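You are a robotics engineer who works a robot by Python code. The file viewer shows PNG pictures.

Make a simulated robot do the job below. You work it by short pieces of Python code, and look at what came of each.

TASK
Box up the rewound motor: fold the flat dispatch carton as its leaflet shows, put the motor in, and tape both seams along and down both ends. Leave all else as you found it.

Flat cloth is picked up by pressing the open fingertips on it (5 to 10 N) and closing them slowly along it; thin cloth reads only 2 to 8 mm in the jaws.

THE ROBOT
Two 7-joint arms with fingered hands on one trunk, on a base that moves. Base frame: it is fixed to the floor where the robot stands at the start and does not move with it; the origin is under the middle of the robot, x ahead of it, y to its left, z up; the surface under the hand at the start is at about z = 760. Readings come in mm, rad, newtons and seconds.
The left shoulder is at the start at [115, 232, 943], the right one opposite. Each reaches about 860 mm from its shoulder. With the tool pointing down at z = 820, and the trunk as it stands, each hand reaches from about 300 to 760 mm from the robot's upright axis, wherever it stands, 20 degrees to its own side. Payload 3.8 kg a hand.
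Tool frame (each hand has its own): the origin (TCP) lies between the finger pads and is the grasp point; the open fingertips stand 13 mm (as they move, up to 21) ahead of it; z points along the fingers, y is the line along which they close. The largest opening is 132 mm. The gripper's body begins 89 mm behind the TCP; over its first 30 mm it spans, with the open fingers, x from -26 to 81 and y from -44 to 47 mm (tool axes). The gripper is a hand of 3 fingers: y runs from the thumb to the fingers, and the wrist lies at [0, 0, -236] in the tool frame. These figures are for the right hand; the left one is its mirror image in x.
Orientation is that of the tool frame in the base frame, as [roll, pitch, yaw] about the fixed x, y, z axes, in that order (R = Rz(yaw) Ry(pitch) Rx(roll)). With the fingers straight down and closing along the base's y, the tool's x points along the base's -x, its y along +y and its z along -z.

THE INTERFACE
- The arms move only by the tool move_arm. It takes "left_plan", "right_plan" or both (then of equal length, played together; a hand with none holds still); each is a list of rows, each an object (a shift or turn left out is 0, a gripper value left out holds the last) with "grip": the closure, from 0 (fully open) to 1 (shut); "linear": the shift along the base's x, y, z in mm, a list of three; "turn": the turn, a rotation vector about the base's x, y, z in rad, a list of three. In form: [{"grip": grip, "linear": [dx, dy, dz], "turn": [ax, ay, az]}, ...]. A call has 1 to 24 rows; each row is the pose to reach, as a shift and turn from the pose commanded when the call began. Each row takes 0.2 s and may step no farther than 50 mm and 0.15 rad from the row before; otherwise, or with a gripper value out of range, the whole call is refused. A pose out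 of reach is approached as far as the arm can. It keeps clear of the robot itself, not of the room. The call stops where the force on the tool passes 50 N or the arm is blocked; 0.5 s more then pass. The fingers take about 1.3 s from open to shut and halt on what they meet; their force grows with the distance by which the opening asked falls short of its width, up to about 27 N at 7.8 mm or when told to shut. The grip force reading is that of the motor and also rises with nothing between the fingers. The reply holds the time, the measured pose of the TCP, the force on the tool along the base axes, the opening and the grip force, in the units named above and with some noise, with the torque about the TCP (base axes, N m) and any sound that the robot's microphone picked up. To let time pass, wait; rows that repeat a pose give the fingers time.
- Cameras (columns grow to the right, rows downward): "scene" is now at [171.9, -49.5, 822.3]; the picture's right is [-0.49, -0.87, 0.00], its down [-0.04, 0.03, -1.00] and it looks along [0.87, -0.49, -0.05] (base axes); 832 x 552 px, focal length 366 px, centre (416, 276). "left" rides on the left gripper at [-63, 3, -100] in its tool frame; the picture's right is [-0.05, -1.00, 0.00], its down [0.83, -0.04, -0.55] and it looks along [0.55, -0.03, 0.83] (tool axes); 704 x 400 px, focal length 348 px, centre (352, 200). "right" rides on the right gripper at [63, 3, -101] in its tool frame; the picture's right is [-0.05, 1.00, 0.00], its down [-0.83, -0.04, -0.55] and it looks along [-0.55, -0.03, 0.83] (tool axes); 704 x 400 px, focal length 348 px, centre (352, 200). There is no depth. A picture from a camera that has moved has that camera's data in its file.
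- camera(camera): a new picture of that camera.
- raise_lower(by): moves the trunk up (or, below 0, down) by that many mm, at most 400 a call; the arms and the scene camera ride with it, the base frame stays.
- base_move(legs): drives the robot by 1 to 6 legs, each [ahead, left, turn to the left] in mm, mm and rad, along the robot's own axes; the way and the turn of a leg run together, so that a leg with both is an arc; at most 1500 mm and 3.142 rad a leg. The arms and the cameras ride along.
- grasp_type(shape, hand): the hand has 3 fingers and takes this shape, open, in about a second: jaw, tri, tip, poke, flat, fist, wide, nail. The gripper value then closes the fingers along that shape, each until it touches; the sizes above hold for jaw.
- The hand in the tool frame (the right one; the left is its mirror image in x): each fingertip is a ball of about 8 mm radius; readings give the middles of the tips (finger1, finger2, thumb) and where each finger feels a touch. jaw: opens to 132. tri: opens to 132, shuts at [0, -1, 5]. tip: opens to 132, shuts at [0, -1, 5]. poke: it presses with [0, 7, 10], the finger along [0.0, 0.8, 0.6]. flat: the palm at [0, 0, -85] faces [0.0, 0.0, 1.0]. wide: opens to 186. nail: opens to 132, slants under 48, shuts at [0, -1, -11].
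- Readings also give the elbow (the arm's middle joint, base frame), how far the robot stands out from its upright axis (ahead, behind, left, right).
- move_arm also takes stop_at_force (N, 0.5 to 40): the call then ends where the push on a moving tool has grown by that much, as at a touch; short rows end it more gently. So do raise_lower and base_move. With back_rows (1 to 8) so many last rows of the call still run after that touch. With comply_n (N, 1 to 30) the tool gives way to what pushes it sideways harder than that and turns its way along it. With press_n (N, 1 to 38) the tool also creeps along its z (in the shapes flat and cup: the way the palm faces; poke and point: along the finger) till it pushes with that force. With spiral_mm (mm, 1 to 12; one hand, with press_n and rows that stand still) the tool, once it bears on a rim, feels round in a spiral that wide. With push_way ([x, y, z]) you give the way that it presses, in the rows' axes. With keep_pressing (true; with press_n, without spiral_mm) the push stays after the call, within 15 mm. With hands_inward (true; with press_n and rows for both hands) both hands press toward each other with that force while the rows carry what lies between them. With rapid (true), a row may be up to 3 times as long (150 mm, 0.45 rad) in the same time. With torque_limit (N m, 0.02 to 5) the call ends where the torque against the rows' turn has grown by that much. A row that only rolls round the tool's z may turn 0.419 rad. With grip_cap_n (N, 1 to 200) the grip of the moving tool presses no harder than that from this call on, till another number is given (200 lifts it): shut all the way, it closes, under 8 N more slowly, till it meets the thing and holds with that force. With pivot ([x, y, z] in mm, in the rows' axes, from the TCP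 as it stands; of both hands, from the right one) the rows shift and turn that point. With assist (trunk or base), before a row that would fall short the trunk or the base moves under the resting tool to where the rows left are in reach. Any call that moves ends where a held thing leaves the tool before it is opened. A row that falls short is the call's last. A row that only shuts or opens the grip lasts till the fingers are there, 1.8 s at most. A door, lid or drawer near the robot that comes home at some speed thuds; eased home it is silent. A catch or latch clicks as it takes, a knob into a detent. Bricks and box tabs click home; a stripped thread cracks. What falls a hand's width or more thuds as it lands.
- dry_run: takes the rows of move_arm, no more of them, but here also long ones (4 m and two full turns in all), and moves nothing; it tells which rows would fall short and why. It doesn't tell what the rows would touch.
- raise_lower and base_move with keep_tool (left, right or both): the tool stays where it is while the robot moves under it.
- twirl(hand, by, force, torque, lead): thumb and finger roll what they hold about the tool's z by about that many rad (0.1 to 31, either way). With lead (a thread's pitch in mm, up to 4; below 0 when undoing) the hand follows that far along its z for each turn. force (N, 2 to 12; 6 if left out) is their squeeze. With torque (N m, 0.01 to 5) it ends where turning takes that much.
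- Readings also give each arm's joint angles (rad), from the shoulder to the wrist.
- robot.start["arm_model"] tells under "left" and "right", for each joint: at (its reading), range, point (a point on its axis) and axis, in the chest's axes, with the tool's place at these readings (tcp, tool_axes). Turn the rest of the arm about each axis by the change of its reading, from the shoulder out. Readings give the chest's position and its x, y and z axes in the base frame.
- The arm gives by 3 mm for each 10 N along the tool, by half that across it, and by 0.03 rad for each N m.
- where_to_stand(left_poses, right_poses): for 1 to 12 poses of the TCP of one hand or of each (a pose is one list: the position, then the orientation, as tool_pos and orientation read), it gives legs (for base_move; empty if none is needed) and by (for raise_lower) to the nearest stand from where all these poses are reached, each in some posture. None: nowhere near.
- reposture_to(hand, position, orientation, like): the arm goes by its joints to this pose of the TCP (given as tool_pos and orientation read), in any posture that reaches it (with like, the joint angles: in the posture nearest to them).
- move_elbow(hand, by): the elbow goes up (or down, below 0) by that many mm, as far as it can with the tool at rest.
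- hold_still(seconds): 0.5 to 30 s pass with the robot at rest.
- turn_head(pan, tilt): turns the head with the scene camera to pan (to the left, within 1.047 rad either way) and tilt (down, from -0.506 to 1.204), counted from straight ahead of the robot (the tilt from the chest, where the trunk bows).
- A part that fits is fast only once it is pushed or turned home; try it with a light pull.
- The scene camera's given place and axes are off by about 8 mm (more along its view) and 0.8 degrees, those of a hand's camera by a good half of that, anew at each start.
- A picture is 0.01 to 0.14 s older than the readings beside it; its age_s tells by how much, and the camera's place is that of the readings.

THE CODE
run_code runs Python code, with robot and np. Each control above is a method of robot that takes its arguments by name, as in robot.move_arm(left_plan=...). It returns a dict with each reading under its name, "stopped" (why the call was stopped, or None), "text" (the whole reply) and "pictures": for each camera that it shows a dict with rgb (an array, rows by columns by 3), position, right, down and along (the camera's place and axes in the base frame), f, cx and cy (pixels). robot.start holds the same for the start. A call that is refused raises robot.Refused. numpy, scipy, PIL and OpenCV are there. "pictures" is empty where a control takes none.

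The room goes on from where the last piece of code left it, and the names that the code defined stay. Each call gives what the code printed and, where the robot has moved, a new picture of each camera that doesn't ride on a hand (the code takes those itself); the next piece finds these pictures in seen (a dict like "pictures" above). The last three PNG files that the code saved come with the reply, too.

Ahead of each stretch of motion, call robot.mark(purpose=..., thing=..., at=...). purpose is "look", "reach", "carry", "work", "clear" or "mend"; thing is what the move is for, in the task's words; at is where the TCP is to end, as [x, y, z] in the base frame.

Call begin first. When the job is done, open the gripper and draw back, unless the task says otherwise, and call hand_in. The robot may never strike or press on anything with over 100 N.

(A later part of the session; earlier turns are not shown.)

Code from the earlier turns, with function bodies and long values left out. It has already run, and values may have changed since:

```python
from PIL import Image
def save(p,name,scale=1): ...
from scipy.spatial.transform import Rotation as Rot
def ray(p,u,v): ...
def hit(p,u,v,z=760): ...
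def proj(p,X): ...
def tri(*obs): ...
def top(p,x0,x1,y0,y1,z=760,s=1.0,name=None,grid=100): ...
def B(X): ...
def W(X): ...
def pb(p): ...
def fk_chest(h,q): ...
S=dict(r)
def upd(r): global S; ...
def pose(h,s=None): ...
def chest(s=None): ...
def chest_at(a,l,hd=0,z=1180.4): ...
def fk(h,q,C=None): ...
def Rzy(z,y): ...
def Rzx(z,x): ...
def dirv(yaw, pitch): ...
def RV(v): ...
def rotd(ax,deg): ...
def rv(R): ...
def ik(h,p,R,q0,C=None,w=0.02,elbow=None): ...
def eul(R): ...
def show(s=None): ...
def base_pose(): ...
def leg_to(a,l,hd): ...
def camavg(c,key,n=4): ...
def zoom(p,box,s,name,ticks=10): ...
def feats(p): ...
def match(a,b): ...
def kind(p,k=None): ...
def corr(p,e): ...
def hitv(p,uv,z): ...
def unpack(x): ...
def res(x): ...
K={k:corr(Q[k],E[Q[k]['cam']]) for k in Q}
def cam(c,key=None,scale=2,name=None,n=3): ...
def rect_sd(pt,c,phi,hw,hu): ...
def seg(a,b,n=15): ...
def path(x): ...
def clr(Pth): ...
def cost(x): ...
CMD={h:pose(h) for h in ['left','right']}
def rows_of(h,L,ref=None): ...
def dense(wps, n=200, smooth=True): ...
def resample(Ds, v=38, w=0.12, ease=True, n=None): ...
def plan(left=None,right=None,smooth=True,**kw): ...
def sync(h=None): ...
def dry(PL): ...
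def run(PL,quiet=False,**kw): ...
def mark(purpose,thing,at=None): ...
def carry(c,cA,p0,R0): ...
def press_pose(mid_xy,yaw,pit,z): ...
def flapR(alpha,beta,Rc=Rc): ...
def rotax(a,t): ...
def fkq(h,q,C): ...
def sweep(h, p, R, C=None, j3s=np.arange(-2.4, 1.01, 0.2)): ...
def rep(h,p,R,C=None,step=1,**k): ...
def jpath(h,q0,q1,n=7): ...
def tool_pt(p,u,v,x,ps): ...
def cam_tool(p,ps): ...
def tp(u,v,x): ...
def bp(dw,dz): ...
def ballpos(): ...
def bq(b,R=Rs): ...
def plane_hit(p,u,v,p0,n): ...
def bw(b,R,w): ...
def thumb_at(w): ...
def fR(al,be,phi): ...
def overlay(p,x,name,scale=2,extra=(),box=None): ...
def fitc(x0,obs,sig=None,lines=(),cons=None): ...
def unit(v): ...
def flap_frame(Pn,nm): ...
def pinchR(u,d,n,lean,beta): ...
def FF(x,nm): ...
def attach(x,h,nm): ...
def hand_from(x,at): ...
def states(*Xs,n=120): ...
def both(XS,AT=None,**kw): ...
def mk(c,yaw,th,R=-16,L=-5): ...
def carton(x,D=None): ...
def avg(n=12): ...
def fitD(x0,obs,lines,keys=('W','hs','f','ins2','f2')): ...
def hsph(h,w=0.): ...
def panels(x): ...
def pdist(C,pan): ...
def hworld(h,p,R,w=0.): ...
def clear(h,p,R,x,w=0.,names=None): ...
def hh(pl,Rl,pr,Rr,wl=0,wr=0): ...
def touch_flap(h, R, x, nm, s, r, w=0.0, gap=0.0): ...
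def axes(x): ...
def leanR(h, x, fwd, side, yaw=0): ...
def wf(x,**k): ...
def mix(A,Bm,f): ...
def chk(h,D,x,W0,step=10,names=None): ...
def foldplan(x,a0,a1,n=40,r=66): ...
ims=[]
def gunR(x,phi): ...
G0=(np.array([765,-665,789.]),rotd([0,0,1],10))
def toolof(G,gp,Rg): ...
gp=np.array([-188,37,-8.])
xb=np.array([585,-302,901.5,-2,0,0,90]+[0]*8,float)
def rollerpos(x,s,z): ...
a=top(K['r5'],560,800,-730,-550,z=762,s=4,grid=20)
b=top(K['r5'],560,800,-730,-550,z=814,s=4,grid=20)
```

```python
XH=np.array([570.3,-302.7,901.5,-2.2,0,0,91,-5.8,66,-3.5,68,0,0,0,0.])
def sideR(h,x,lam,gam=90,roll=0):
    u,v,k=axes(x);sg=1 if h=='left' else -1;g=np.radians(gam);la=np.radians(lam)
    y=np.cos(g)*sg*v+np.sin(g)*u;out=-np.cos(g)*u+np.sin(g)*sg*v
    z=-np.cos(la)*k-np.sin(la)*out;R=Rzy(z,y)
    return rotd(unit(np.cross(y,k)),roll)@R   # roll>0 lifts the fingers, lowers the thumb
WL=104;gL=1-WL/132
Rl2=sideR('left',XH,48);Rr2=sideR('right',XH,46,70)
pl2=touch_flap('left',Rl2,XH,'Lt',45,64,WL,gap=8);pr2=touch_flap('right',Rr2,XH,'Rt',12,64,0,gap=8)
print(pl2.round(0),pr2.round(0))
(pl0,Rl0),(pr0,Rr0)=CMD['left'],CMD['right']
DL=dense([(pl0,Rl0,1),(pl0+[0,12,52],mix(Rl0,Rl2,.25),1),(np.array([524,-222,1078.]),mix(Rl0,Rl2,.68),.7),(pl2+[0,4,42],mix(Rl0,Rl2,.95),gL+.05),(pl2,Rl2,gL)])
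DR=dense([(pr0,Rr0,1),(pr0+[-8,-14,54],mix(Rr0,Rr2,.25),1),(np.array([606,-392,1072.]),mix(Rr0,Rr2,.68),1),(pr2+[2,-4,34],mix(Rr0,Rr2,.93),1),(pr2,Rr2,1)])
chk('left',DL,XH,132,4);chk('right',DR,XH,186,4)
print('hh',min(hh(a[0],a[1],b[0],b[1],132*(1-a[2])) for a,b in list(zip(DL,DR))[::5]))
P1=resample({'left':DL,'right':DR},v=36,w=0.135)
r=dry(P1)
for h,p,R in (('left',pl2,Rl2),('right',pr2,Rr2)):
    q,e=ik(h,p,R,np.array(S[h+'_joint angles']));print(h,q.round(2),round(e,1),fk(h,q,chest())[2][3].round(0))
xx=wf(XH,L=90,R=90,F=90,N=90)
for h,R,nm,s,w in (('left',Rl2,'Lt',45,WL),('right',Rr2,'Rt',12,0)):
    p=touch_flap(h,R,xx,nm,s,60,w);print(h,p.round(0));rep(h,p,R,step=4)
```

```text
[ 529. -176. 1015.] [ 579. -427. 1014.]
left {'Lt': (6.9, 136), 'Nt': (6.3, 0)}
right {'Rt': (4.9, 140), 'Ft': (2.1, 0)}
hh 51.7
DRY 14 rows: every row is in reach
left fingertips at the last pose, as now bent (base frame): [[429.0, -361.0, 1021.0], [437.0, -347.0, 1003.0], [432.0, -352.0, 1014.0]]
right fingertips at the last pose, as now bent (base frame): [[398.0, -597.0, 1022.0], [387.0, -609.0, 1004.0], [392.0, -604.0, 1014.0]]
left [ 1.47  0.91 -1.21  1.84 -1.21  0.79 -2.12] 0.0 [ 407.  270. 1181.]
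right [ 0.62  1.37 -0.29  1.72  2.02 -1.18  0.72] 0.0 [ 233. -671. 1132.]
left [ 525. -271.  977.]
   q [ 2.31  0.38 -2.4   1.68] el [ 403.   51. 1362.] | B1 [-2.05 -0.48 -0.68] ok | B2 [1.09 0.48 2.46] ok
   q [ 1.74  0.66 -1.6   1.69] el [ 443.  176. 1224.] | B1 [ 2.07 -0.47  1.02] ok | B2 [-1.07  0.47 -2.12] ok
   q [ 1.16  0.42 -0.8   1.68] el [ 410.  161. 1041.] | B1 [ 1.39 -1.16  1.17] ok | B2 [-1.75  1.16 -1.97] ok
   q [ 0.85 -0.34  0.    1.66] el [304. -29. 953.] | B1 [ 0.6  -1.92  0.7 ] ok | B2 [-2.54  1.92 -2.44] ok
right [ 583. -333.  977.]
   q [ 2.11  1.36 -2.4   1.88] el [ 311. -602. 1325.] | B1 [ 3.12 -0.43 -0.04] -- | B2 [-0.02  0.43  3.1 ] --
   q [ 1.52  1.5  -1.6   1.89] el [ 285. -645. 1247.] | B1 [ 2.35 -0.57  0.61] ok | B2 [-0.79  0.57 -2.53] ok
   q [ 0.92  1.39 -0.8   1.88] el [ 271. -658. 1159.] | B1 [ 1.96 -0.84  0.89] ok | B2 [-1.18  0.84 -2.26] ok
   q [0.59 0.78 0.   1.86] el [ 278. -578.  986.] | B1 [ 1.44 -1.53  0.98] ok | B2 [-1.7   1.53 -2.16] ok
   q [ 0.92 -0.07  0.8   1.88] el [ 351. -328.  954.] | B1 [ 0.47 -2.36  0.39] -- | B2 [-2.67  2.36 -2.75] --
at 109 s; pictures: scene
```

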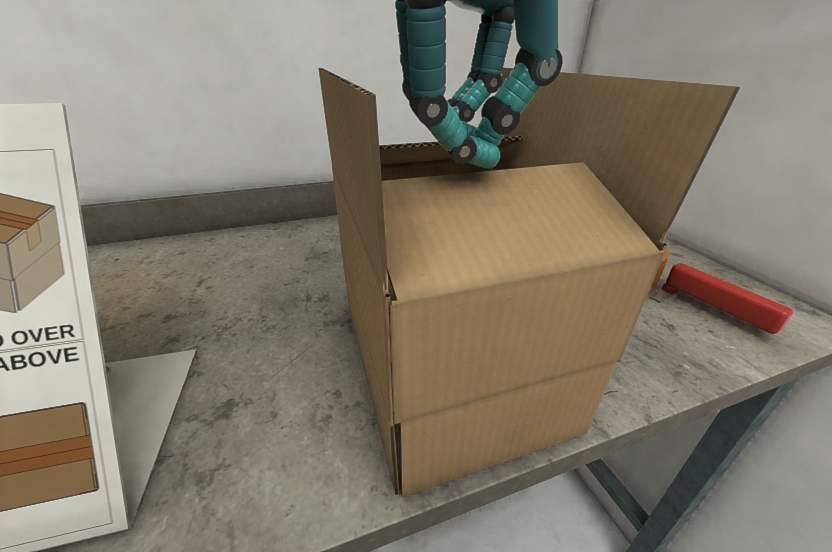

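```python
DL=dense([(pl0,Rl0,1),(pl0+[0,12,54],mix(Rl0,Rl2,.25),1),(np.array([524,-218,1084.]),mix(Rl0,Rl2,.68),.65),(pl2+[0,9,42],mix(Rl0,Rl2,.96),gL+.03),(pl2,Rl2,gL)])
DR=dense([(pr0,Rr0,1),(pr0+[-8,-14,56],mix(Rr0,Rr2,.25),1),(np.array([606,-396,1080.]),mix(Rr0,Rr2,.68),1),(pr2+[2,-9,36],mix(Rr0,Rr2,.95),1),(pr2,Rr2,1)])
chk('left',DL,XH,132,4);chk('right',DR,XH,186,4)
P1=resample({'left':DL,'right':DR},v=36,w=0.13)
mark('reach','carton long flaps',pr2)
r=run(P1)
cam('scene','s35',1,False);cam('left','l41',1,False);cam('right','r41',1,False)
overlay(K['s35'],XH,'o1.png',1);overlay(K['l41'],XH,'o2.png',1);overlay(K['r41'],XH,'o3.png',1)
print(CMD['left'][0],CMD['right'][0],S['left_fingertips'],S['right_fingertips'])
```

```text
left {'Lt': (10.1, 8), 'Nt': (6.3, 0)}
right {'Rt': (9.8, 196), 'Ft': (2.1, 0)}
t 112.9 stopped: None
left p [ 527.8 -175.8 1015.2] z [-0.03 -0.74 -0.67] y [ 1.   -0.03 -0.  ] F [0.2 0.1 0.4] T [ 0.01 -0.02 -0.01] w 96.2 gf 0.1
   q [ 1.41  0.89 -1.13  1.84 -1.27  0.85 -2.09] elbow [ 406.  271. 1164.]
right p [ 581.5 -427.9 1015.5] z [ 0.27  0.67 -0.69] y [ 0.93 -0.38 -0.  ] F [-0.1 -0.8  0.5] T [-0.02 -0.01 -0.04] w 0.1 gf 26.7
   q [ 0.67  1.42 -0.4   1.71  2.09 -1.12  0.68] elbow [ 233. -674. 1150.]
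  >> left joints allow a turn about the tool's z of: [0.873, -6.283]
  >> right joints allow a turn about the tool's z of: [2.443, -3.84]
[ 528.569 -175.835 1015.468] [ 579.098 -427.206 1014.367] [[-12.4, 59.5, 6.4], [12.2, 59.0, 5.9], [-0.6, -59.7, 4.2]] [[11.3, -0.2, 1.6], [-12.7, -0.1, 3.2], [-0.4, 0.3, 1.3]]
at 113 s; pictures: scene, o1.png, o2.png, o3.png
```

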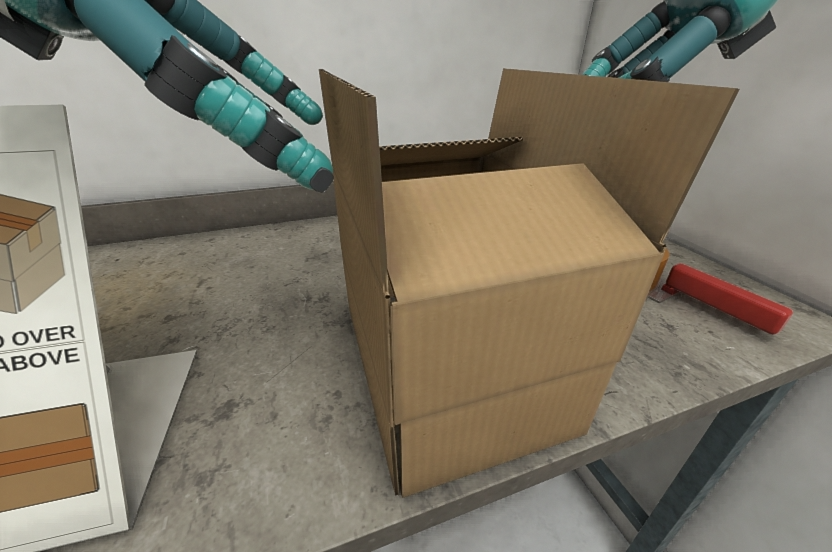

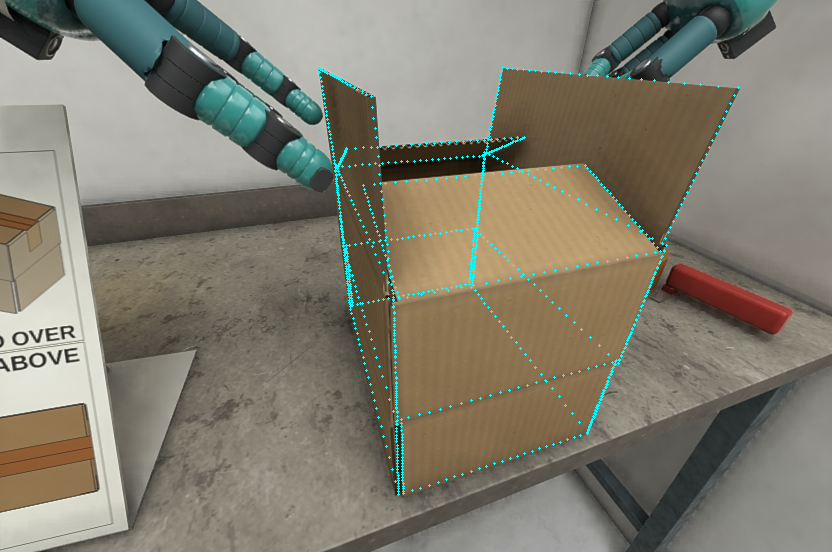

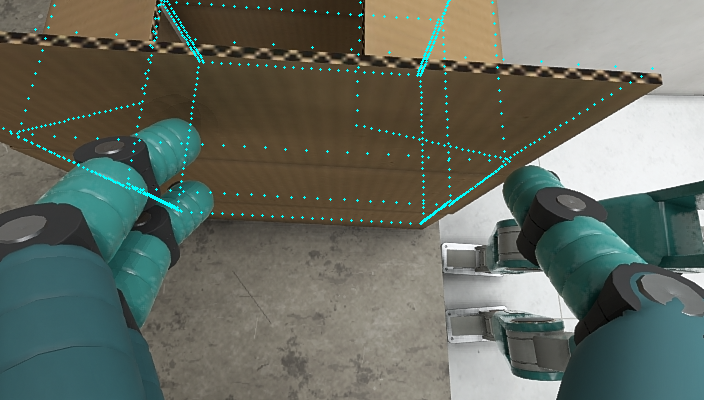

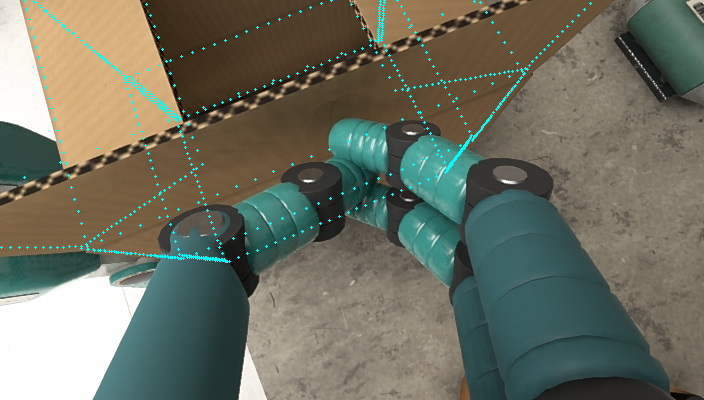

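```python
def hsph(h,w=0.):
    sg=1 if h=='right' else -1;o=[]
    if w<1: t,tz,d,dz,pp,pz=0,2,19,-11,48,-45
    else: t=w/2+8;tz=5;d=t+15-12*w/132;dz=-13-6*w/132;pp=50+0.1*w;pz=-47
    for x,s in ((12,1),(-12,1),(0,-1)):
        ch=[(np.array([x,s*t,tz+(0.5 if s>0 else -0.7)]),8.3),(np.array([x,s*d,dz]),10),(np.array([x,s*pp,pz]),12),(np.array([x,s*32,-98]),13)]
        for (a,ra),(b,rb) in zip(ch[:-1],ch[1:]):
            for f in (0,.33,.66): o.append((a+(b-a)*f,ra+(rb-ra)*f-(1 if f else 0)))
        nd=unit(np.array([0,s*(t-d),tz-dz]));nd=Rot.from_rotvec([-s*0.52,0,0]).apply(nd)
        o.append((ch[0][0]+nd*6,5.7))
    for z in (-112,-135):
        for y in (-20,0,20): o.append((np.array([0,y,z]),28))
    for z in (-160,-185,-210,-236): o.append((np.array([0,0,z]),42))
    o+= [(np.array([sg*62,3,-108]),21),(np.array([sg*45,3,-122]),22),(np.array([-sg*35,0,-112]),14)]
    return np.array([a for a,_ in o]),np.array([r for _,r in o])
def longplan(x,a0,a1,n=30,rl=64,rr=64):
    L_=[];R_=[]
    for an in np.linspace(a0,a1,n):
        xx=wf(x,L=an,R=an)
        L_.append((touch_flap('left',Rl2,xx,'Lt',45,rl,WL),Rl2,gL));R_.append((touch_flap('right',Rr2,xx,'Rt',12,rr,0),Rr2,1))
    return L_,R_
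L_,R_=longplan(XH,-2,25)
PF=resample({'left':[CMD['left']+(gL,)]+L_,'right':[CMD['right']+(1,)]+R_},v=8)
mark('work','carton long flaps',PF['right'][-1][0])
r=run(PF,stop_at_force=12)
cam('scene','s36',2,'s36.png');cam('left','l42',1,'l42.png');cam('right','r42',1,'r42.png')
print(PF['left'][-1][0],PF['right'][-1][0])
```

```text
t 114.9 stopped: stopped in row 6 (right hand): the force on the tool changed by as much as was asked; the commanded pose now lies on the row's line, as far along as the tool got
left p [ 530.1 -191.5 1019.1] z [-0.01 -0.74 -0.67] y [ 1.   -0.01 -0.  ] F [ 0.3  2.7 -1.1] T [-0.02  0.06  0.2 ] w 105.5 gf 0.0
   q [ 1.45  0.86 -1.15  1.84 -1.31  0.83 -2.01] elbow [ 413.  256. 1168.]
right p [ 582.  -407.7 1019.7] z [ 0.27  0.66 -0.7 ] y [ 0.92 -0.38 -0.  ] F [-0.1 -2.6 -0.4] T [0.03 0.01 0.01] w 0.1 gf 27.5
   q [ 0.72  1.43 -0.44  1.76  2.07 -1.08  0.74] elbow [ 240. -674. 1154.]
  >> left_touch: [[-15.6, 64.3, 14.1], -, -]
  >> left joints allow a turn about the tool's z of: [0.873, -6.283]
  >> right joints allow a turn about the tool's z of: [2.443, -3.84]
  >> stopped in row 6 (right hand): the force on the tool changed by as much as was asked; the commanded pose now lies on the row's line, as far along as the tool got
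[ 526.937 -218.294 1020.709] [ 580.786 -383.249 1019.5  ]
at 115 s; pictures: scene, s36.png, l42.png, r42.png
```

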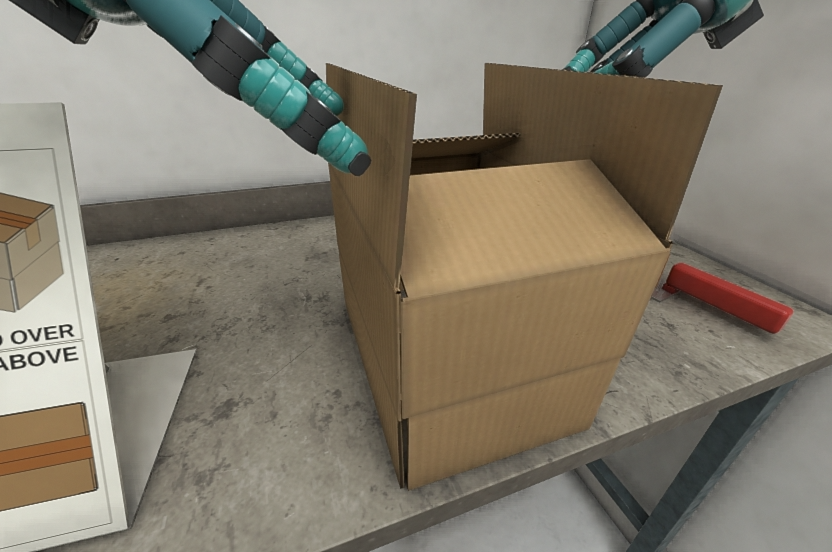

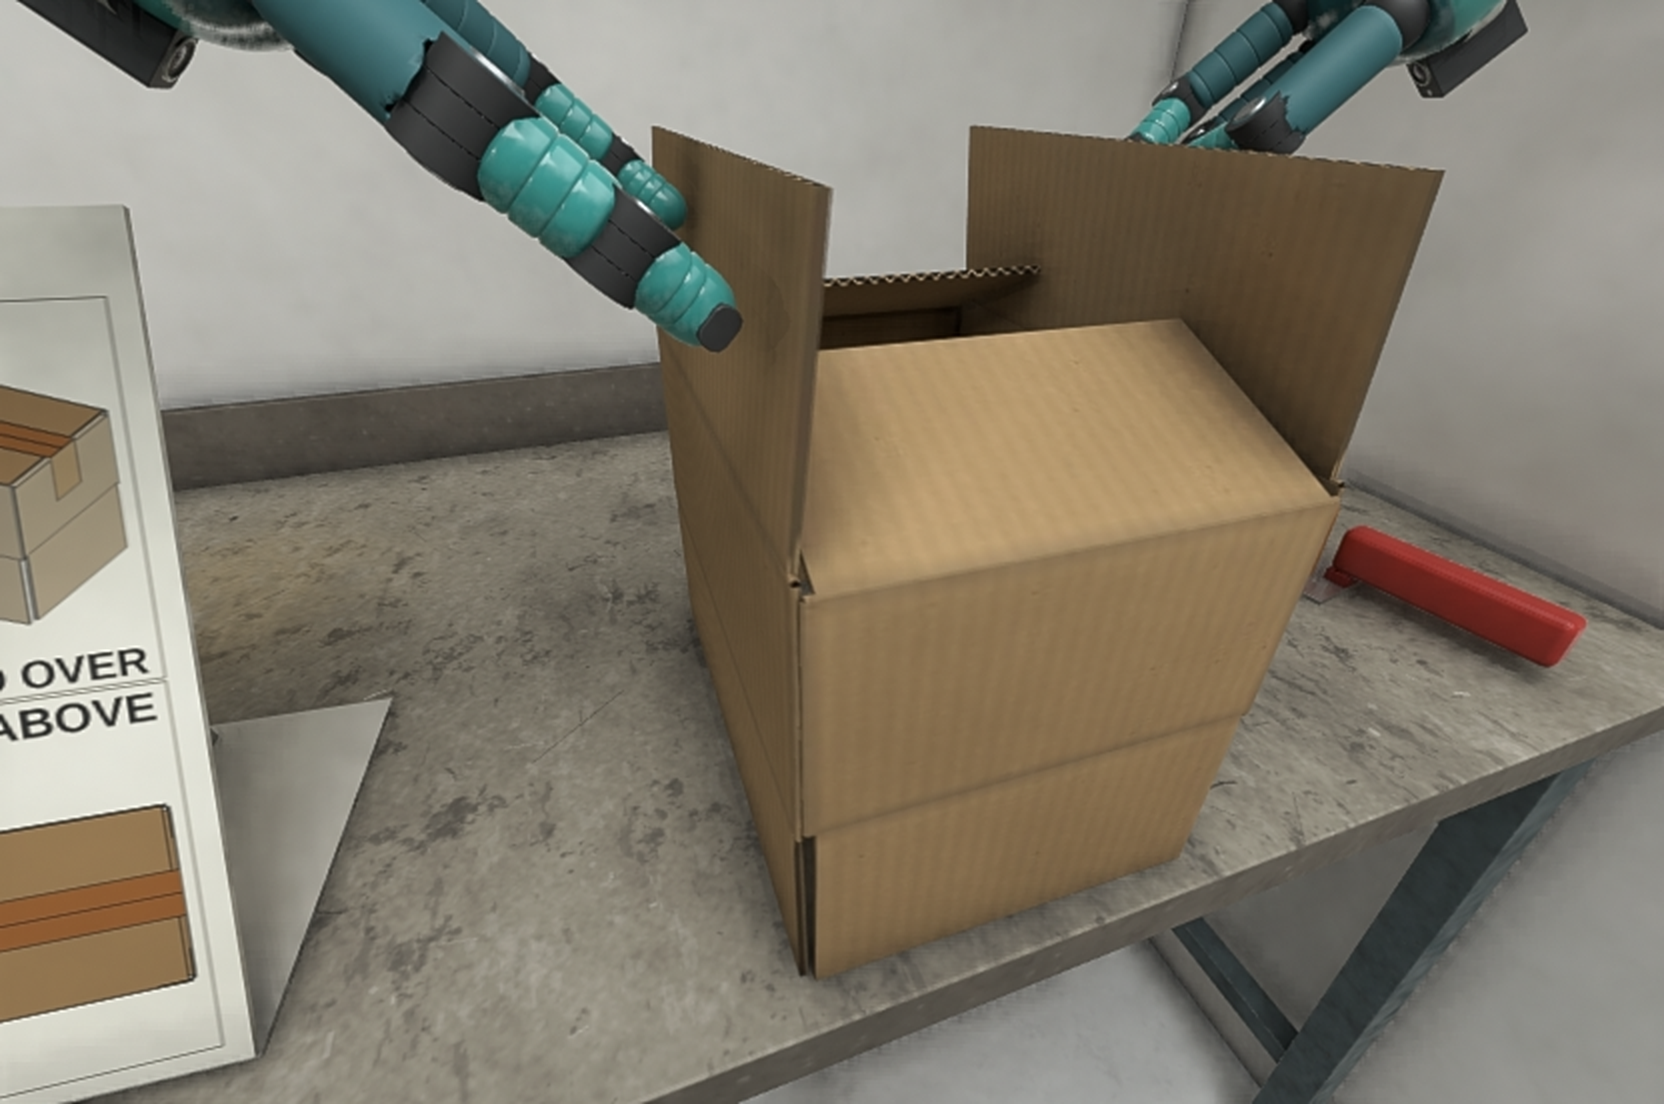

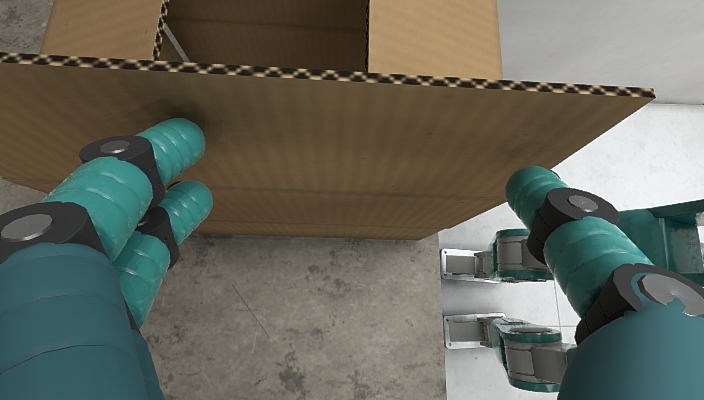

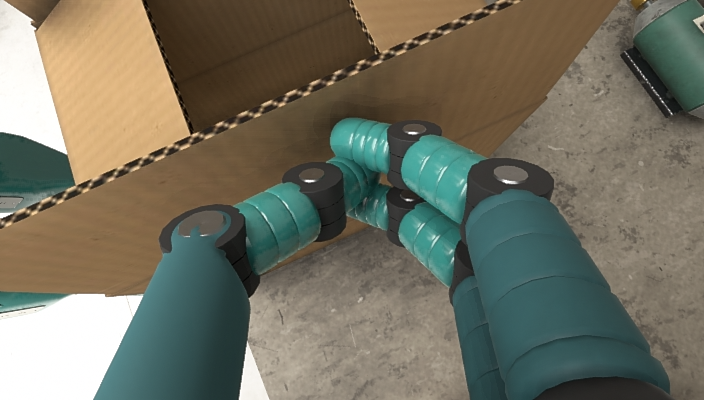

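```python
_h0=hsph
def hsph(h,w=0.):
    if w<=132: return _h0(h,w)
    sg=1 if h=='right' else -1;o=[];t=w/2+8;tz=-98+np.sqrt(111**2-(t-32)**2)
    for x,s in ((12,1),(-12,1),(0,-1)):
        T=np.array([x,s*t,tz]);M=np.array([x,s*32,-98.]);d=unit(T-M);n=np.array([0,s*d[2],-s*d[1]])
        for f,r,b in ((0,8.3,0),(12,8.5,2),(24,10,4),(42,10,6),(60,12,7),(85,12,4),(111,13,0)): o.append((T-f*d+b*n,r))
        o.append((T+6*unit(d+0.35*n),5.7))
    C,r=_h0(h,100);return np.vstack([[a for a,_ in o],C[30:]]),np.r_[[r_ for _,r_ in o],r[30:]]
obs=[('s36','Ntf1o',591,160),('s36','Nth0o',408.5,297.5),('s36','Ntw1o',670,247),('s36','Nbh0o',408,417),('s36','Nbw1o',622,356),('s36','Nbf0o',408,488),('s36','Nbf1o',590,428),('s36','Ltf1i',416,94),('s36','Ltf0o',326,63),('s36','Rtf0o',723,85.5),('s36','Rtf1i',485,63),('s36','Ftf0',520,134),('l42','Ltf1',655,93),('l42','Lbf1o',420,240)]
lines=[('l42','Ltf0','Ltf1',10,58),('r42','Rtf0','Rtf1',10,219),('r42','Rtf0','Rtf1',505,3),('l42','Lbf0o','Lbf1o',220,235)]
xi=fitc(XH,obs,lines=lines,sig=[100]*3+[30,3,3,30]+[30]*4+[5]*4)
xi2=xi.copy();xi2[2]=901.5;xi2[4:6]=0;xi2[7]=-4;xi2[9]=-2
WH=164;gH=1-WH/186
RH=sideR('right',xi2,20,90,roll=0);u,v,k=axes(xi2);c=np.r_[xi2[:2],0]
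pH=c+[0,0,938.]
print('hold',clear('right',pH,RH,wf(xi2,F=108,N=108,L=62),WH))
for lam in (48,56,62):
    Rl3=sideR('left',xi2,lam)
    for s in (45,15):
        p=touch_flap('left',Rl3,wf(xi2,L=62),'Lt',s,66,WL);print(lam,s,p.round(0),'hh',hh(p,Rl3,pH,RH,WL,WH),[hh(p,Rl3,pH-RH[:,2]*d,RH,WL,WH) for d in (20,40,80)])
rep('right',pH,RH,step=4)
```

```text
fit [ 570.3 -302.7  903.5   -0.4   -0.8    0.1   90.7    4.9   66.3    2.    67.5   -0.     0.    -2.7    1.7] res [-1.8 -1.2  1.5  2.8  0.5  1.5  1.2  4.1  1.1  0.9 -0.4  2.9 -2.6 -1.5 -3.9 -1.8 -4.1 -1.4  1.2 -0.6 -0.6 -0.6  2.7 -0.2 -2.7 -2.7 -1.3  0.7  2.1  0.1  0.5
  0.7]
hold {'Rw': 54.7, 'Rt': 8.4, 'Fw': 27.2, 'Ft': -9.7, 'Lw': 69.8, 'Lt': 5.8, 'Nw': 27.4, 'Nt': -6.9}
48 45 [ 524. -260. 1004.] hh 16.0 [32.8, 41.8, 53.7]
48 15 [ 554. -260. 1004.] hh 22.5 [28.8, 35.5, 47.4]
56 45 [ 524. -260. 1005.] hh 18.2 [36.6, 42.0, 52.9]
56 15 [ 554. -260. 1005.] hh 24.0 [28.9, 36.2, 49.5]
62 45 [ 524. -260. 1005.] hh 19.8 [38.2, 42.3, 52.3]
62 15 [ 554. -260. 1005.] hh 25.2 [29.3, 36.9, 49.6]
   q [ 2.18  1.01 -2.4   1.75] el [ 378. -511. 1351.] | B1 [ 2.59 -0.64  0.36] ok | B2 [-0.55  0.64 -2.78] ok
   q [ 1.65  1.2  -1.6   1.77] el [ 366. -585. 1245.] | B1 [ 1.96 -1.01  0.78] ok | B2 [-1.18  1.01 -2.36] ok
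   q [ 1.11  1.04 -0.8   1.75] el [ 357. -590. 1119.] | B1 [ 1.6  -1.46  0.88] ok | B2 [-1.54  1.46 -2.26] ok
   q [0.83 0.39 0.   1.74] el [ 353. -456.  967.] | B1 [ 0.93 -2.18  0.65] -- | B2 [-2.22  2.18 -2.49] --
   q [ 1.11 -0.3   0.8   1.75] el [ 360. -244.  998.] | B1 [-0.46 -2.39 -0.4 ] -- | B2 [2.69 2.39 2.74] --
at 115 s; pictures: none, as the robot has not moved
```

```python
xi2[3]=-1.0;xi2[6]=90.8;u,v,k=axes(xi2)
RH=sideR('right',xi2,18,90);pH=c+[0,0,938.]-3*v
pHov=pH+np.array([0,0,47.])-6*v
Rl3=sideR('left',xi2,52)
pl3=touch_flap('left',Rl3,xi2,'Lt',30,70,WL,gap=6)
(pl0,Rl0),(pr0,Rr0)=CMD['left'],CMD['right']
DR=dense([(pr0,Rr0,1),(pr0+[0,-17,8],Rr0,1),(np.array([579,-416,1058.]),mix(Rr0,RH,.25),.85),(np.array([575,-362,1066.]),mix(Rr0,RH,.75),.4),(np.array([571,-322,1025.]),RH,gH),(pHov,RH,gH)])
DL=dense([(pl0,Rl0,gL),(pl0+[1,13,0],Rl0,gL),(pl3,Rl3,gL)]);DL=[DL[min(199,int(i*1.6))] for i in range(200)]
print(pl0,pl3)
chk('right',DR,xi2,186,3);chk('left',DL[20:],xi2,132,4)
P1=resample({'left':DL,'right':DR},v=26,w=0.12)
P1={h:P1[h]+[P1[h][-1]] for h in P1}
r=dry(P1)
if 'every row is in reach' in r['text']:
    mark('mend','carton short flaps',pHov)
    r=run(P1)
    cam('scene','s37',1,False);cam('left','l43',1,False);cam('right','r43',1,False)
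    overlay(K['s37'],xi2,'o1.png',2);overlay(K['l43'],xi2,'o2.png',1);overlay(K['r43'],xi2,'o3.png',1)
    print(CMD['left'][0],CMD['right'][0],S['left_fingertips'],S['right_fingertips'])
```

```text
[ 530.068 -191.489 1019.1  ] [ 541.149 -179.867 1022.416]
right {'Rt': (-9.8, 0), 'Ft': (7.2, 198), 'Nt': (11.8, 198)}
left {'Lt': (2.3, 0)}
DRY 12 rows: every row is in reach
left fingertips at the last pose, as now bent (base frame): [[489.0, -394.0, 1029.0], [495.0, -381.0, 1010.0], [382.0, -341.0, 1020.0]]
right fingertips at the last pose, as now bent (base frame): [[427.0, -480.0, 987.0], [419.0, -501.0, 980.0], [423.0, -492.0, 985.0]]
t 118.0 stopped: None
left p [ 539.4 -180.7 1024.3] z [-0.02 -0.79 -0.61] y [ 1.   -0.03  0.01] F [ 0.2 -0.7 -0.6] T [-0.01 -0.03 -0.01] w 104.1 gf 0.2
   q [ 1.37  0.88 -1.08  1.81 -1.23  0.82 -2.16] elbow [ 402.  271. 1150.]
right p [ 569.3 -310.2  986.3] z [ 0.    0.31 -0.95] y [ 1.   -0.02 -0.  ] F [-0.6  0.6  0. ] T [ 0.02 -0.    0.  ] w 156.9 gf 0.1
   q [ 1.2   1.08 -0.79  1.76  1.67 -1.54  0.92] elbow [ 361. -591. 1150.]
  >> right_touch: [-, [-6.4, 99.1, -10.8], -]
  >> left joints allow a turn about the tool's z of: [0.873, -6.283]
  >> right joints allow a turn about the tool's z of: [2.094, -3.84]
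[ 541.149 -179.867 1022.416] [ 570.11  -311.652  985.   ] [[-12.4, 59.5, 6.4], [12.2, 59.0, 5.9], [-0.8, -61.4, 4.6]] [[11.9, 89.9, -5.4], [-11.4, 92.2, -6.6], [0.1, -89.3, -5.2]]
at 118 s; pictures: scene, o1.png, o2.png, o3.png
```

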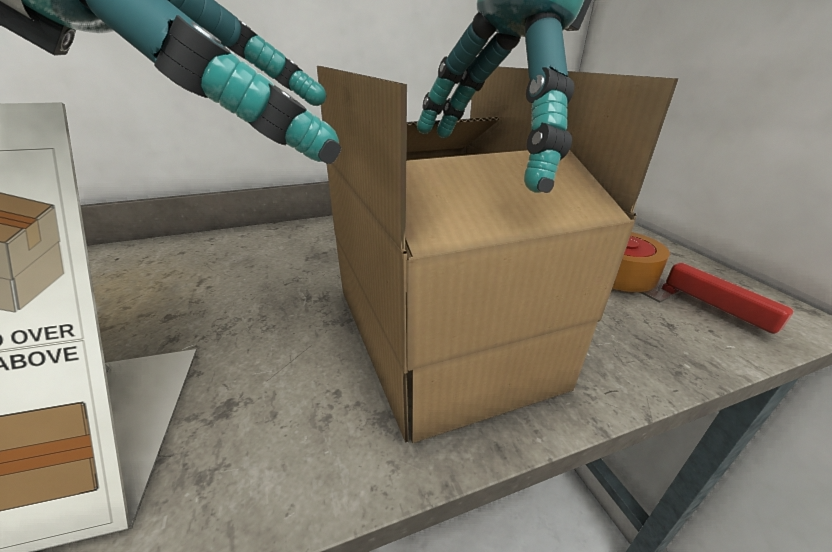

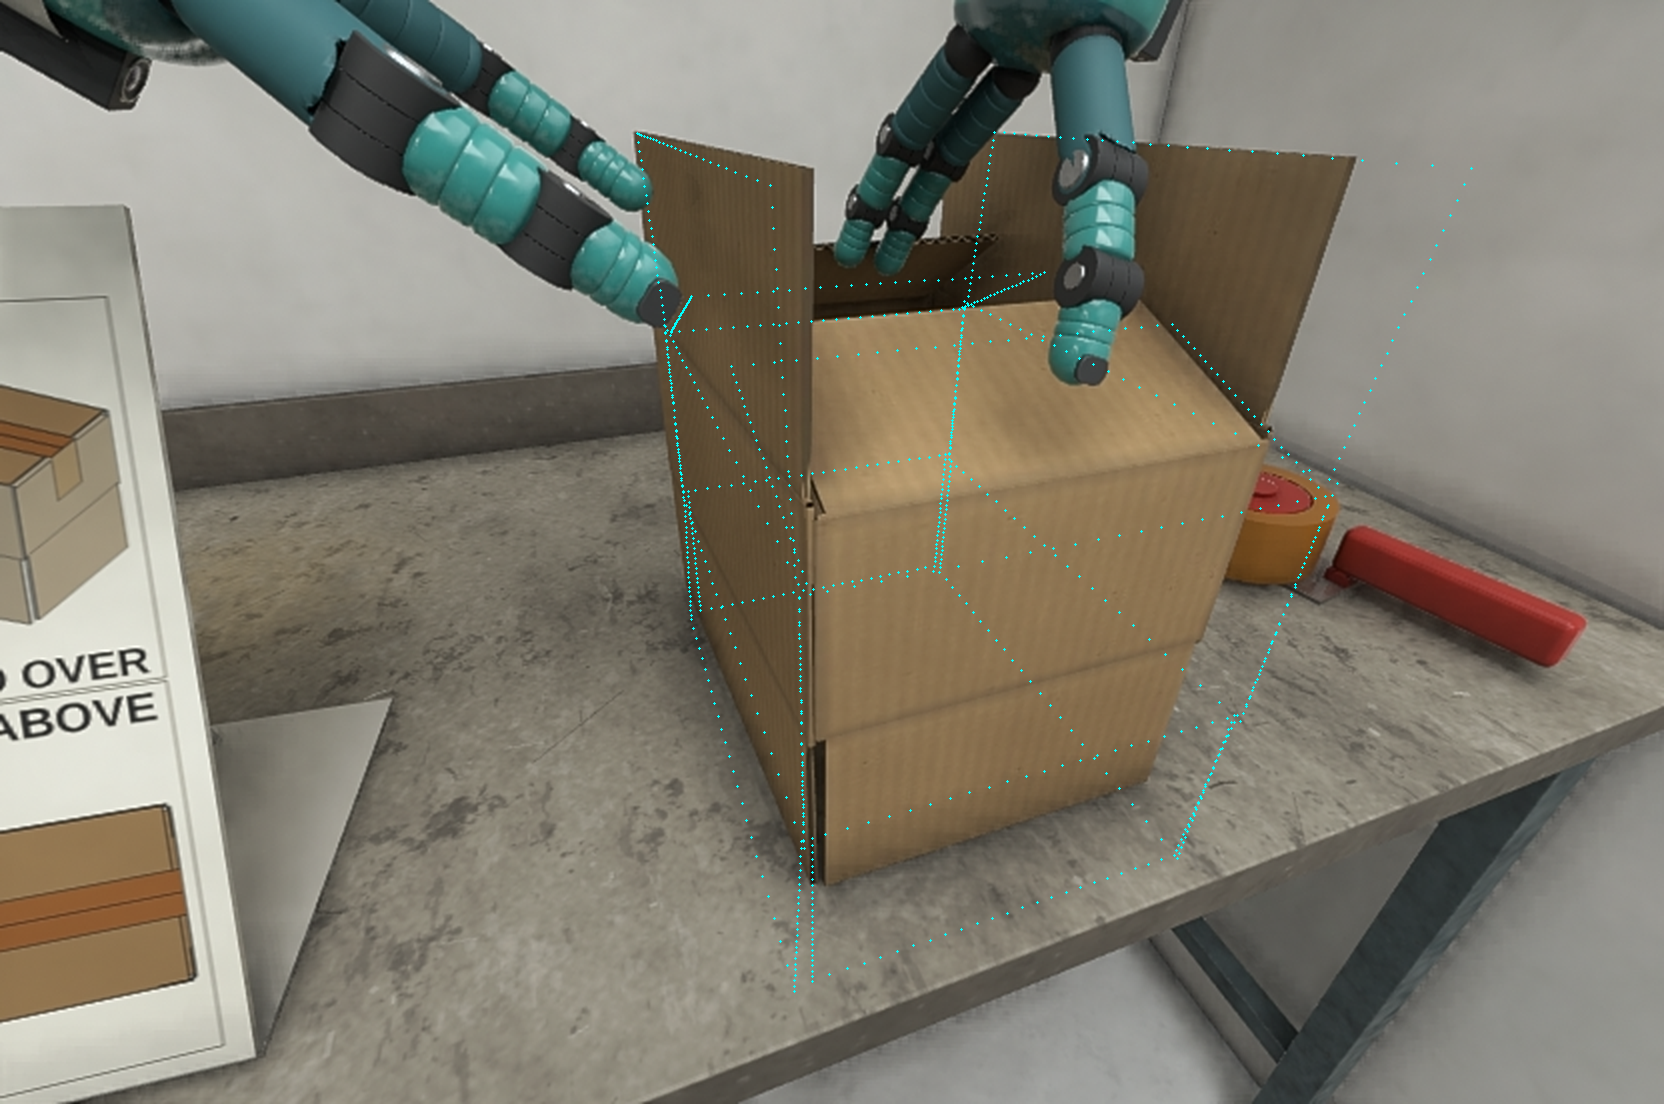

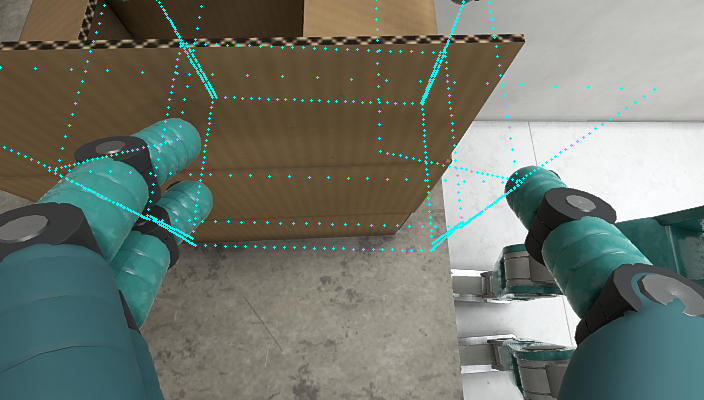

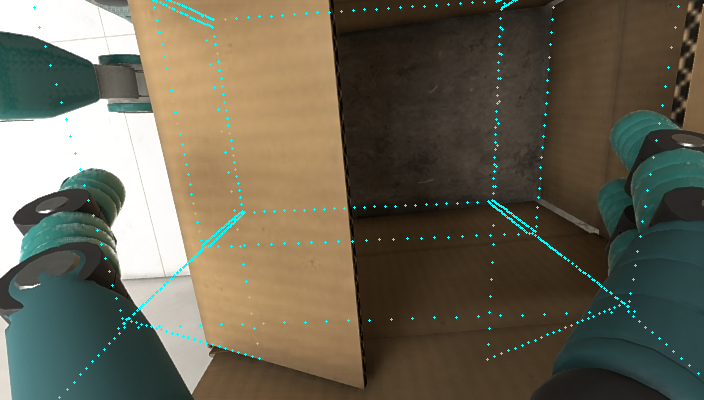

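```python
obs=[('s37','Nth0o',413,257),('s37','Ntw1o',634,220),('s37','Nbh0o',413,369),('s37','Nbw1o',600,320),('s37','Nbf0o',413,441),('s37','Nbf1o',574,389),('s37','Ltf1i',407,84),('s37','Ltf0o',317.5,66),('s37','Rtf0o',678.5,79),('s37','Ftf0',499,118.5),('l43','Ltf1',524,38),('l43','Lbf1o',396,233),('r43','Ntf1o',362,387),('r43','Rbf1i',540,199),('r43','Ntw1o',208,347)]
lines=[('l43','Ltf0','Ltf1',10,45),('l43','Lbf0o','Lbf1o',220,236),('r43','Ntf0o','Ntf1o',331,5),('r43','Ftf0','Ftf1',694,10),('r43','Ftf0','Ftf1',681,110),('s37','Ftf0','Ftf1',412,123),('s37','Ntf0o','Ntf1o',412,160)]
xj=fitc(xi2+np.r_[40,np.zeros(14)],obs,lines=lines,sig=[100]*3+[30,3,3,30]+[30]*4+[5]*4)
overlay(K['s37'],xj,'o1.png',1)
print(clear('right',*pose('right'),xj,WH),clear('left',*pose('left'),xj,WL))
p,R=pose('right');print([(p+R@np.array(t)).round(0) for t in S['right_fingertips']]);Pn=carton(xj);print(Pn['Ftf0'],Pn['Ftf1'])
```

```text
fit [ 612.6 -312.1  902.5    2.6   -0.5   -0.1   88.5    0.1   58.3   -0.7   68.2    0.6    0.     0.6    0.3] res [ 0.2  1.2  0.4 -0.4 -0.4  1.4 -0.6 -0.4 -0.9  1.4 -1.4 -0.2 -1.1  0.4 -2.2 -2.9  0.  -1.   1.8 -3.4 -2.4  0.1 -3.7 -1.3  3.   0.1 -5.6 -0.2  0.1  0.9  1.8
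 -1.8 -2.6  0.4  1.8 -2.6 -0.8]
{'Rw': 71.3, 'Rt': 29.9, 'Fw': 76.4, 'Ft': -2.7, 'Lw': 79.5, 'Lt': 67.2, 'Nw': 30.2, 'Nt': 28.6} {'Rw': 208.5, 'Rt': 195.6, 'Fw': 146.0, 'Ft': 65.4, 'Lw': 58.7, 'Lt': 14.8, 'Nw': 72.5, 'Nt': 55.9}
[array([ 659., -302.,  995.]), array([ 661., -325.,  989.]), array([ 480., -310.,  992.])]
[ 666.614 -394.406  998.077] [ 663.433 -220.435  997.713]
at 118 s; pictures: o1.png
```

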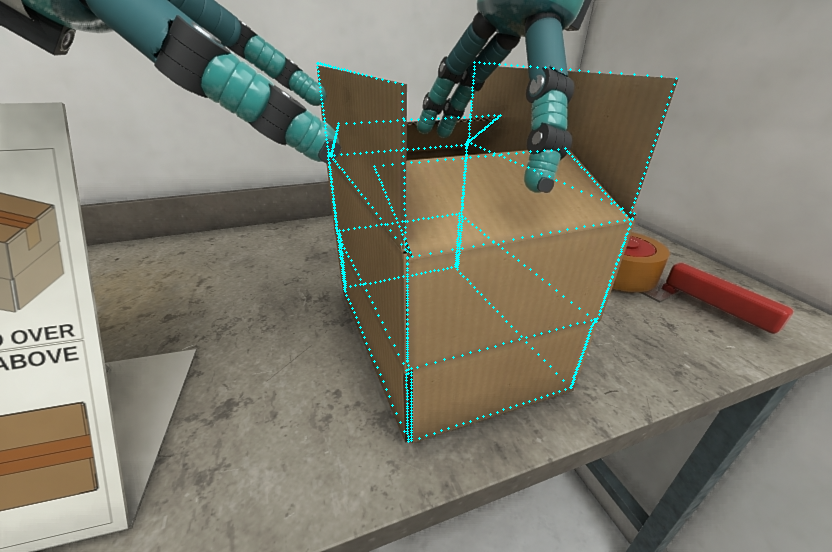

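```python
pr0,Rr0=CMD['right']
mark('mend','carton short flaps',pr0+[43,0,28])
r=run({'right':[(pr0+[-4,0,10],Rr0,gH),(pr0+[-4,0,28],Rr0,gH)]},quiet=True)
bp,hd=base_pose();print(bp,hd)
r=upd(robot.base_move(legs=[leg_to(bp[0]+46,bp[1]-3,hd)]));sync('left');sync('right');show();print(base_pose())
cam('scene','s38',1,False);cam('left','l44',1,False);cam('right','r44',1,False)
xk=wf(xj,F=66)
overlay(K['s38'],xk,'o1.png',2);overlay(K['l44'],xk,'o2.png',1);overlay(K['r44'],xk,'o3.png',1)
```

```text
[  98.703 -131.037] 0.0040000000000000036
t 120.4 stopped: None
left p [ 583.8 -185.5 1023.5] z [-0.02 -0.79 -0.61] y [ 1.   -0.03  0.01] F [-0.2  0.2 -0.7] T [ 0.03 -0.01  0.02] w 104.1 gf 0.1
   q [ 1.37  0.87 -1.08  1.8  -1.23  0.82 -2.16] elbow [ 451.  267. 1154.]
right p [ 610.1 -314.  1015.7] z [ 0.    0.31 -0.95] y [ 1.   -0.02 -0.  ] F [-0.4  0.1 -1.1] T [-0.03  0.03  0.01] w 159.9 gf 0.0
   q [ 1.25  1.11 -0.78  1.77  1.72 -1.57  0.94] elbow [ 410. -593. 1164.]
(array([ 146.959, -130.835]), 0.007000000000000006)
at 120 s; pictures: scene, o1.png, o2.png, o3.png
```

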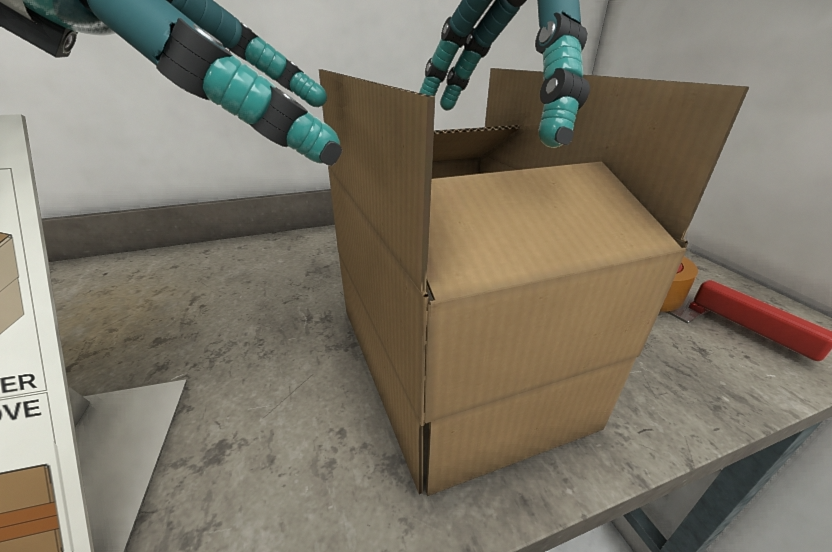

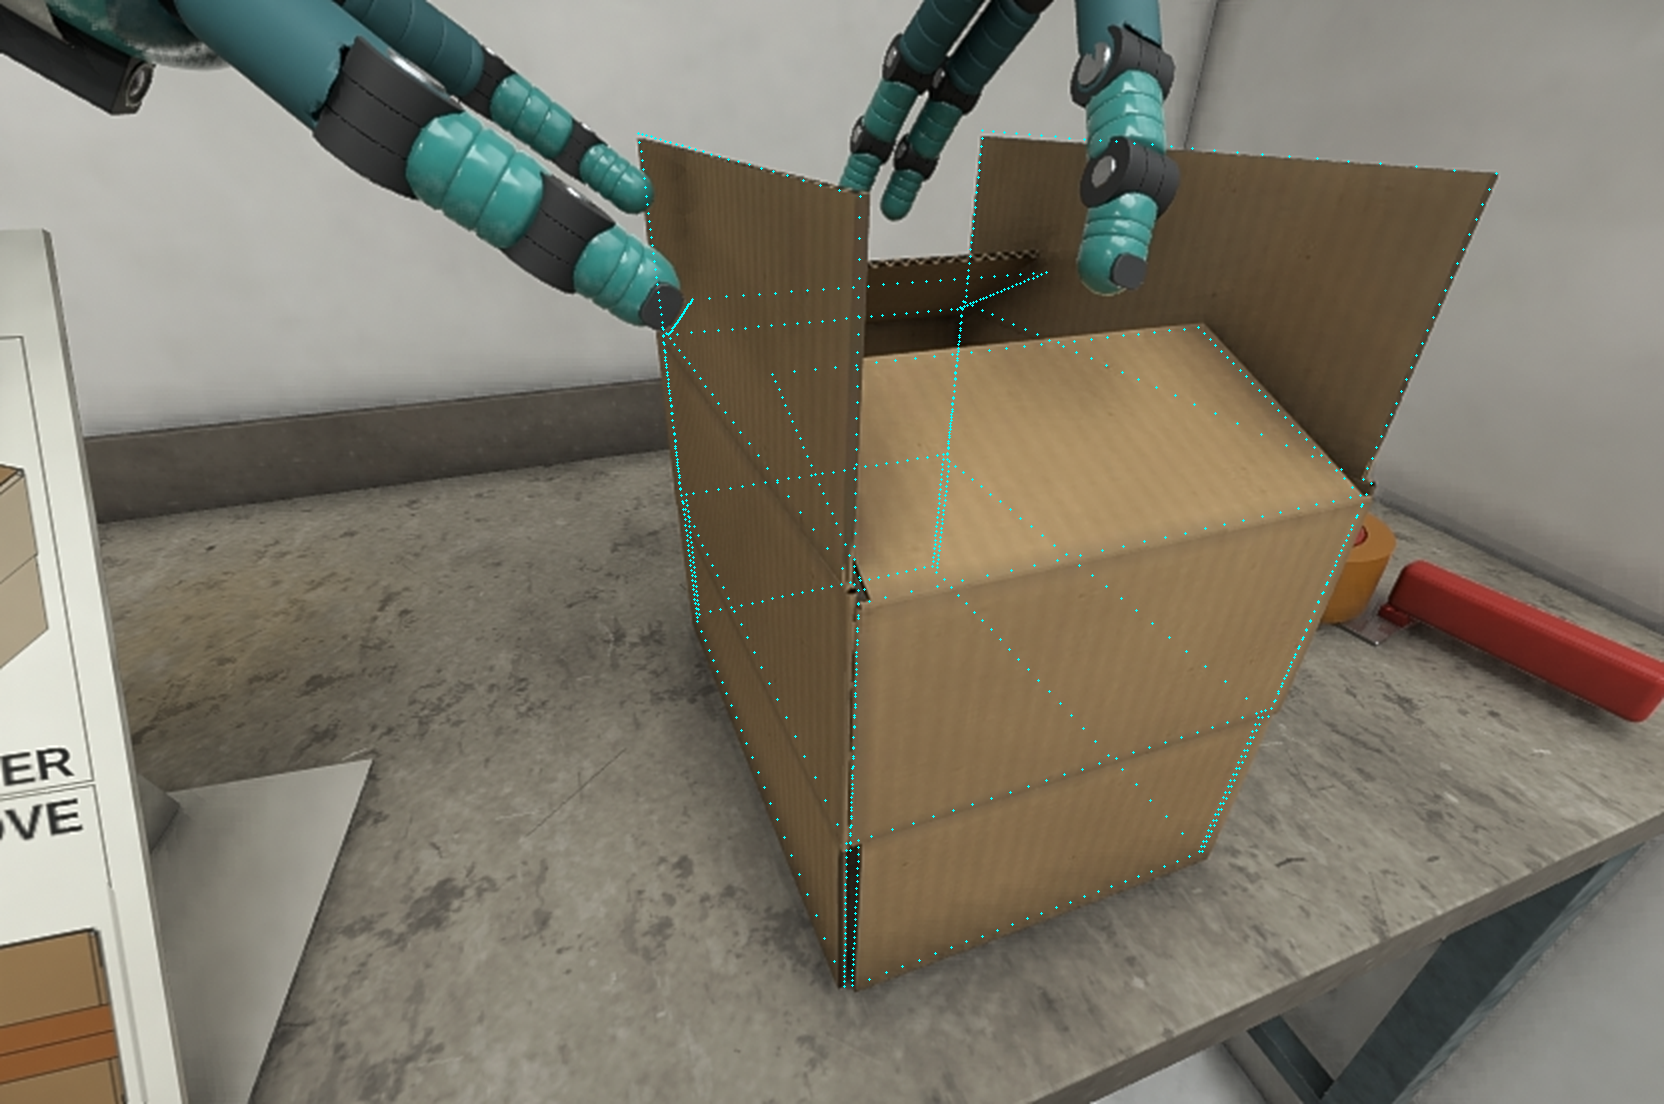

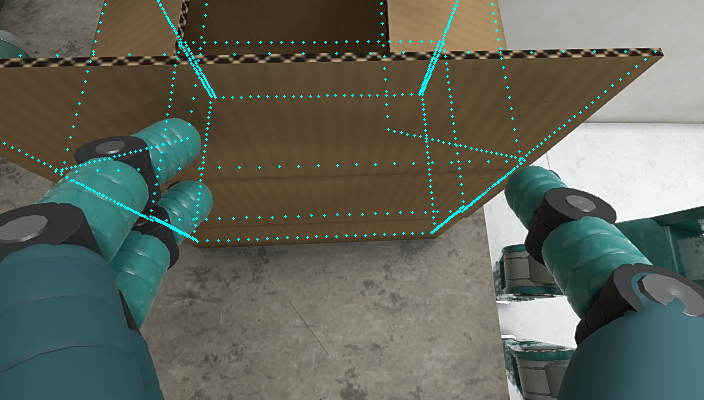

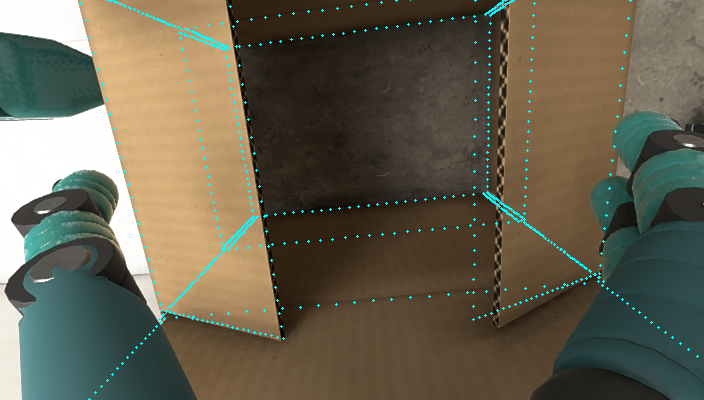

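```python
xk=np.array([612.8,-312.3,901.5,2.6,0,0,88.7,0,60,-0.7,68,0,0,0,0.]);u,v,k=axes(xk);c=np.r_[xk[:2],0]
RH=sideR('right',xk,18,90,roll=1.0);pH=c+[0,0,937.]-3*v
Rl3=sideR('left',xk,52);pl3=touch_flap('left',Rl3,xk,'Lt',30,70,WL,gap=3)
PL=plan(left=[(pl3,Rl3,gL)],right=[(pH+[0,0,40]-v,RH,gH),(pH,RH,gH)],v=16)
for h in PL: PL[h].append(PL[h][-1])
mark('work','carton short flaps',pH)
r=run(PL)
cam('scene','s39',2,'s39.png');cam('right','r45',1,'r45.png')
print(CMD['left'][0],CMD['right'][0],S['right_fingertips'])
```

```text
t 122.5 stopped: None
left p [ 580.7 -195.7 1022.3] z [ 0.03 -0.79 -0.61] y [ 1.    0.04 -0.  ] F [0.4 0.4 0.2] T [ 0.02 -0.02 -0.02] w 104.1 gf 0.0
   q [ 1.4   0.88 -1.13  1.86 -1.34  0.75 -1.98] elbow [ 453.  263. 1158.]
right p [ 613.  -316.3  940.3] z [ 0.    0.31 -0.95] y [1.   0.04 0.02] F [ 0.2 -0.5  8.2] T [-0.08 -0.03  0.  ] w 166.4 gf 11.4
   q [ 1.13  1.07 -0.83  1.76  1.61 -1.46  0.83] elbow [ 402. -593. 1131.]
  >> right_touch: [-, [-16.3, 99.5, -1.4], [-5.2, -98.4, 0.8]]
  >> left joints allow a turn about the tool's z of: [1.047, -6.283]
  >> right joints allow a turn about the tool's z of: [2.094, -3.665]
[ 579.535 -196.065 1023.167] [ 612.936 -315.297  937.   ] [[11.2, 85.6, -1.2], [-12.1, 92.1, -6.7], [0.0, -90.1, -5.6]]
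at 123 s; pictures: scene, s39.png, r45.png
```

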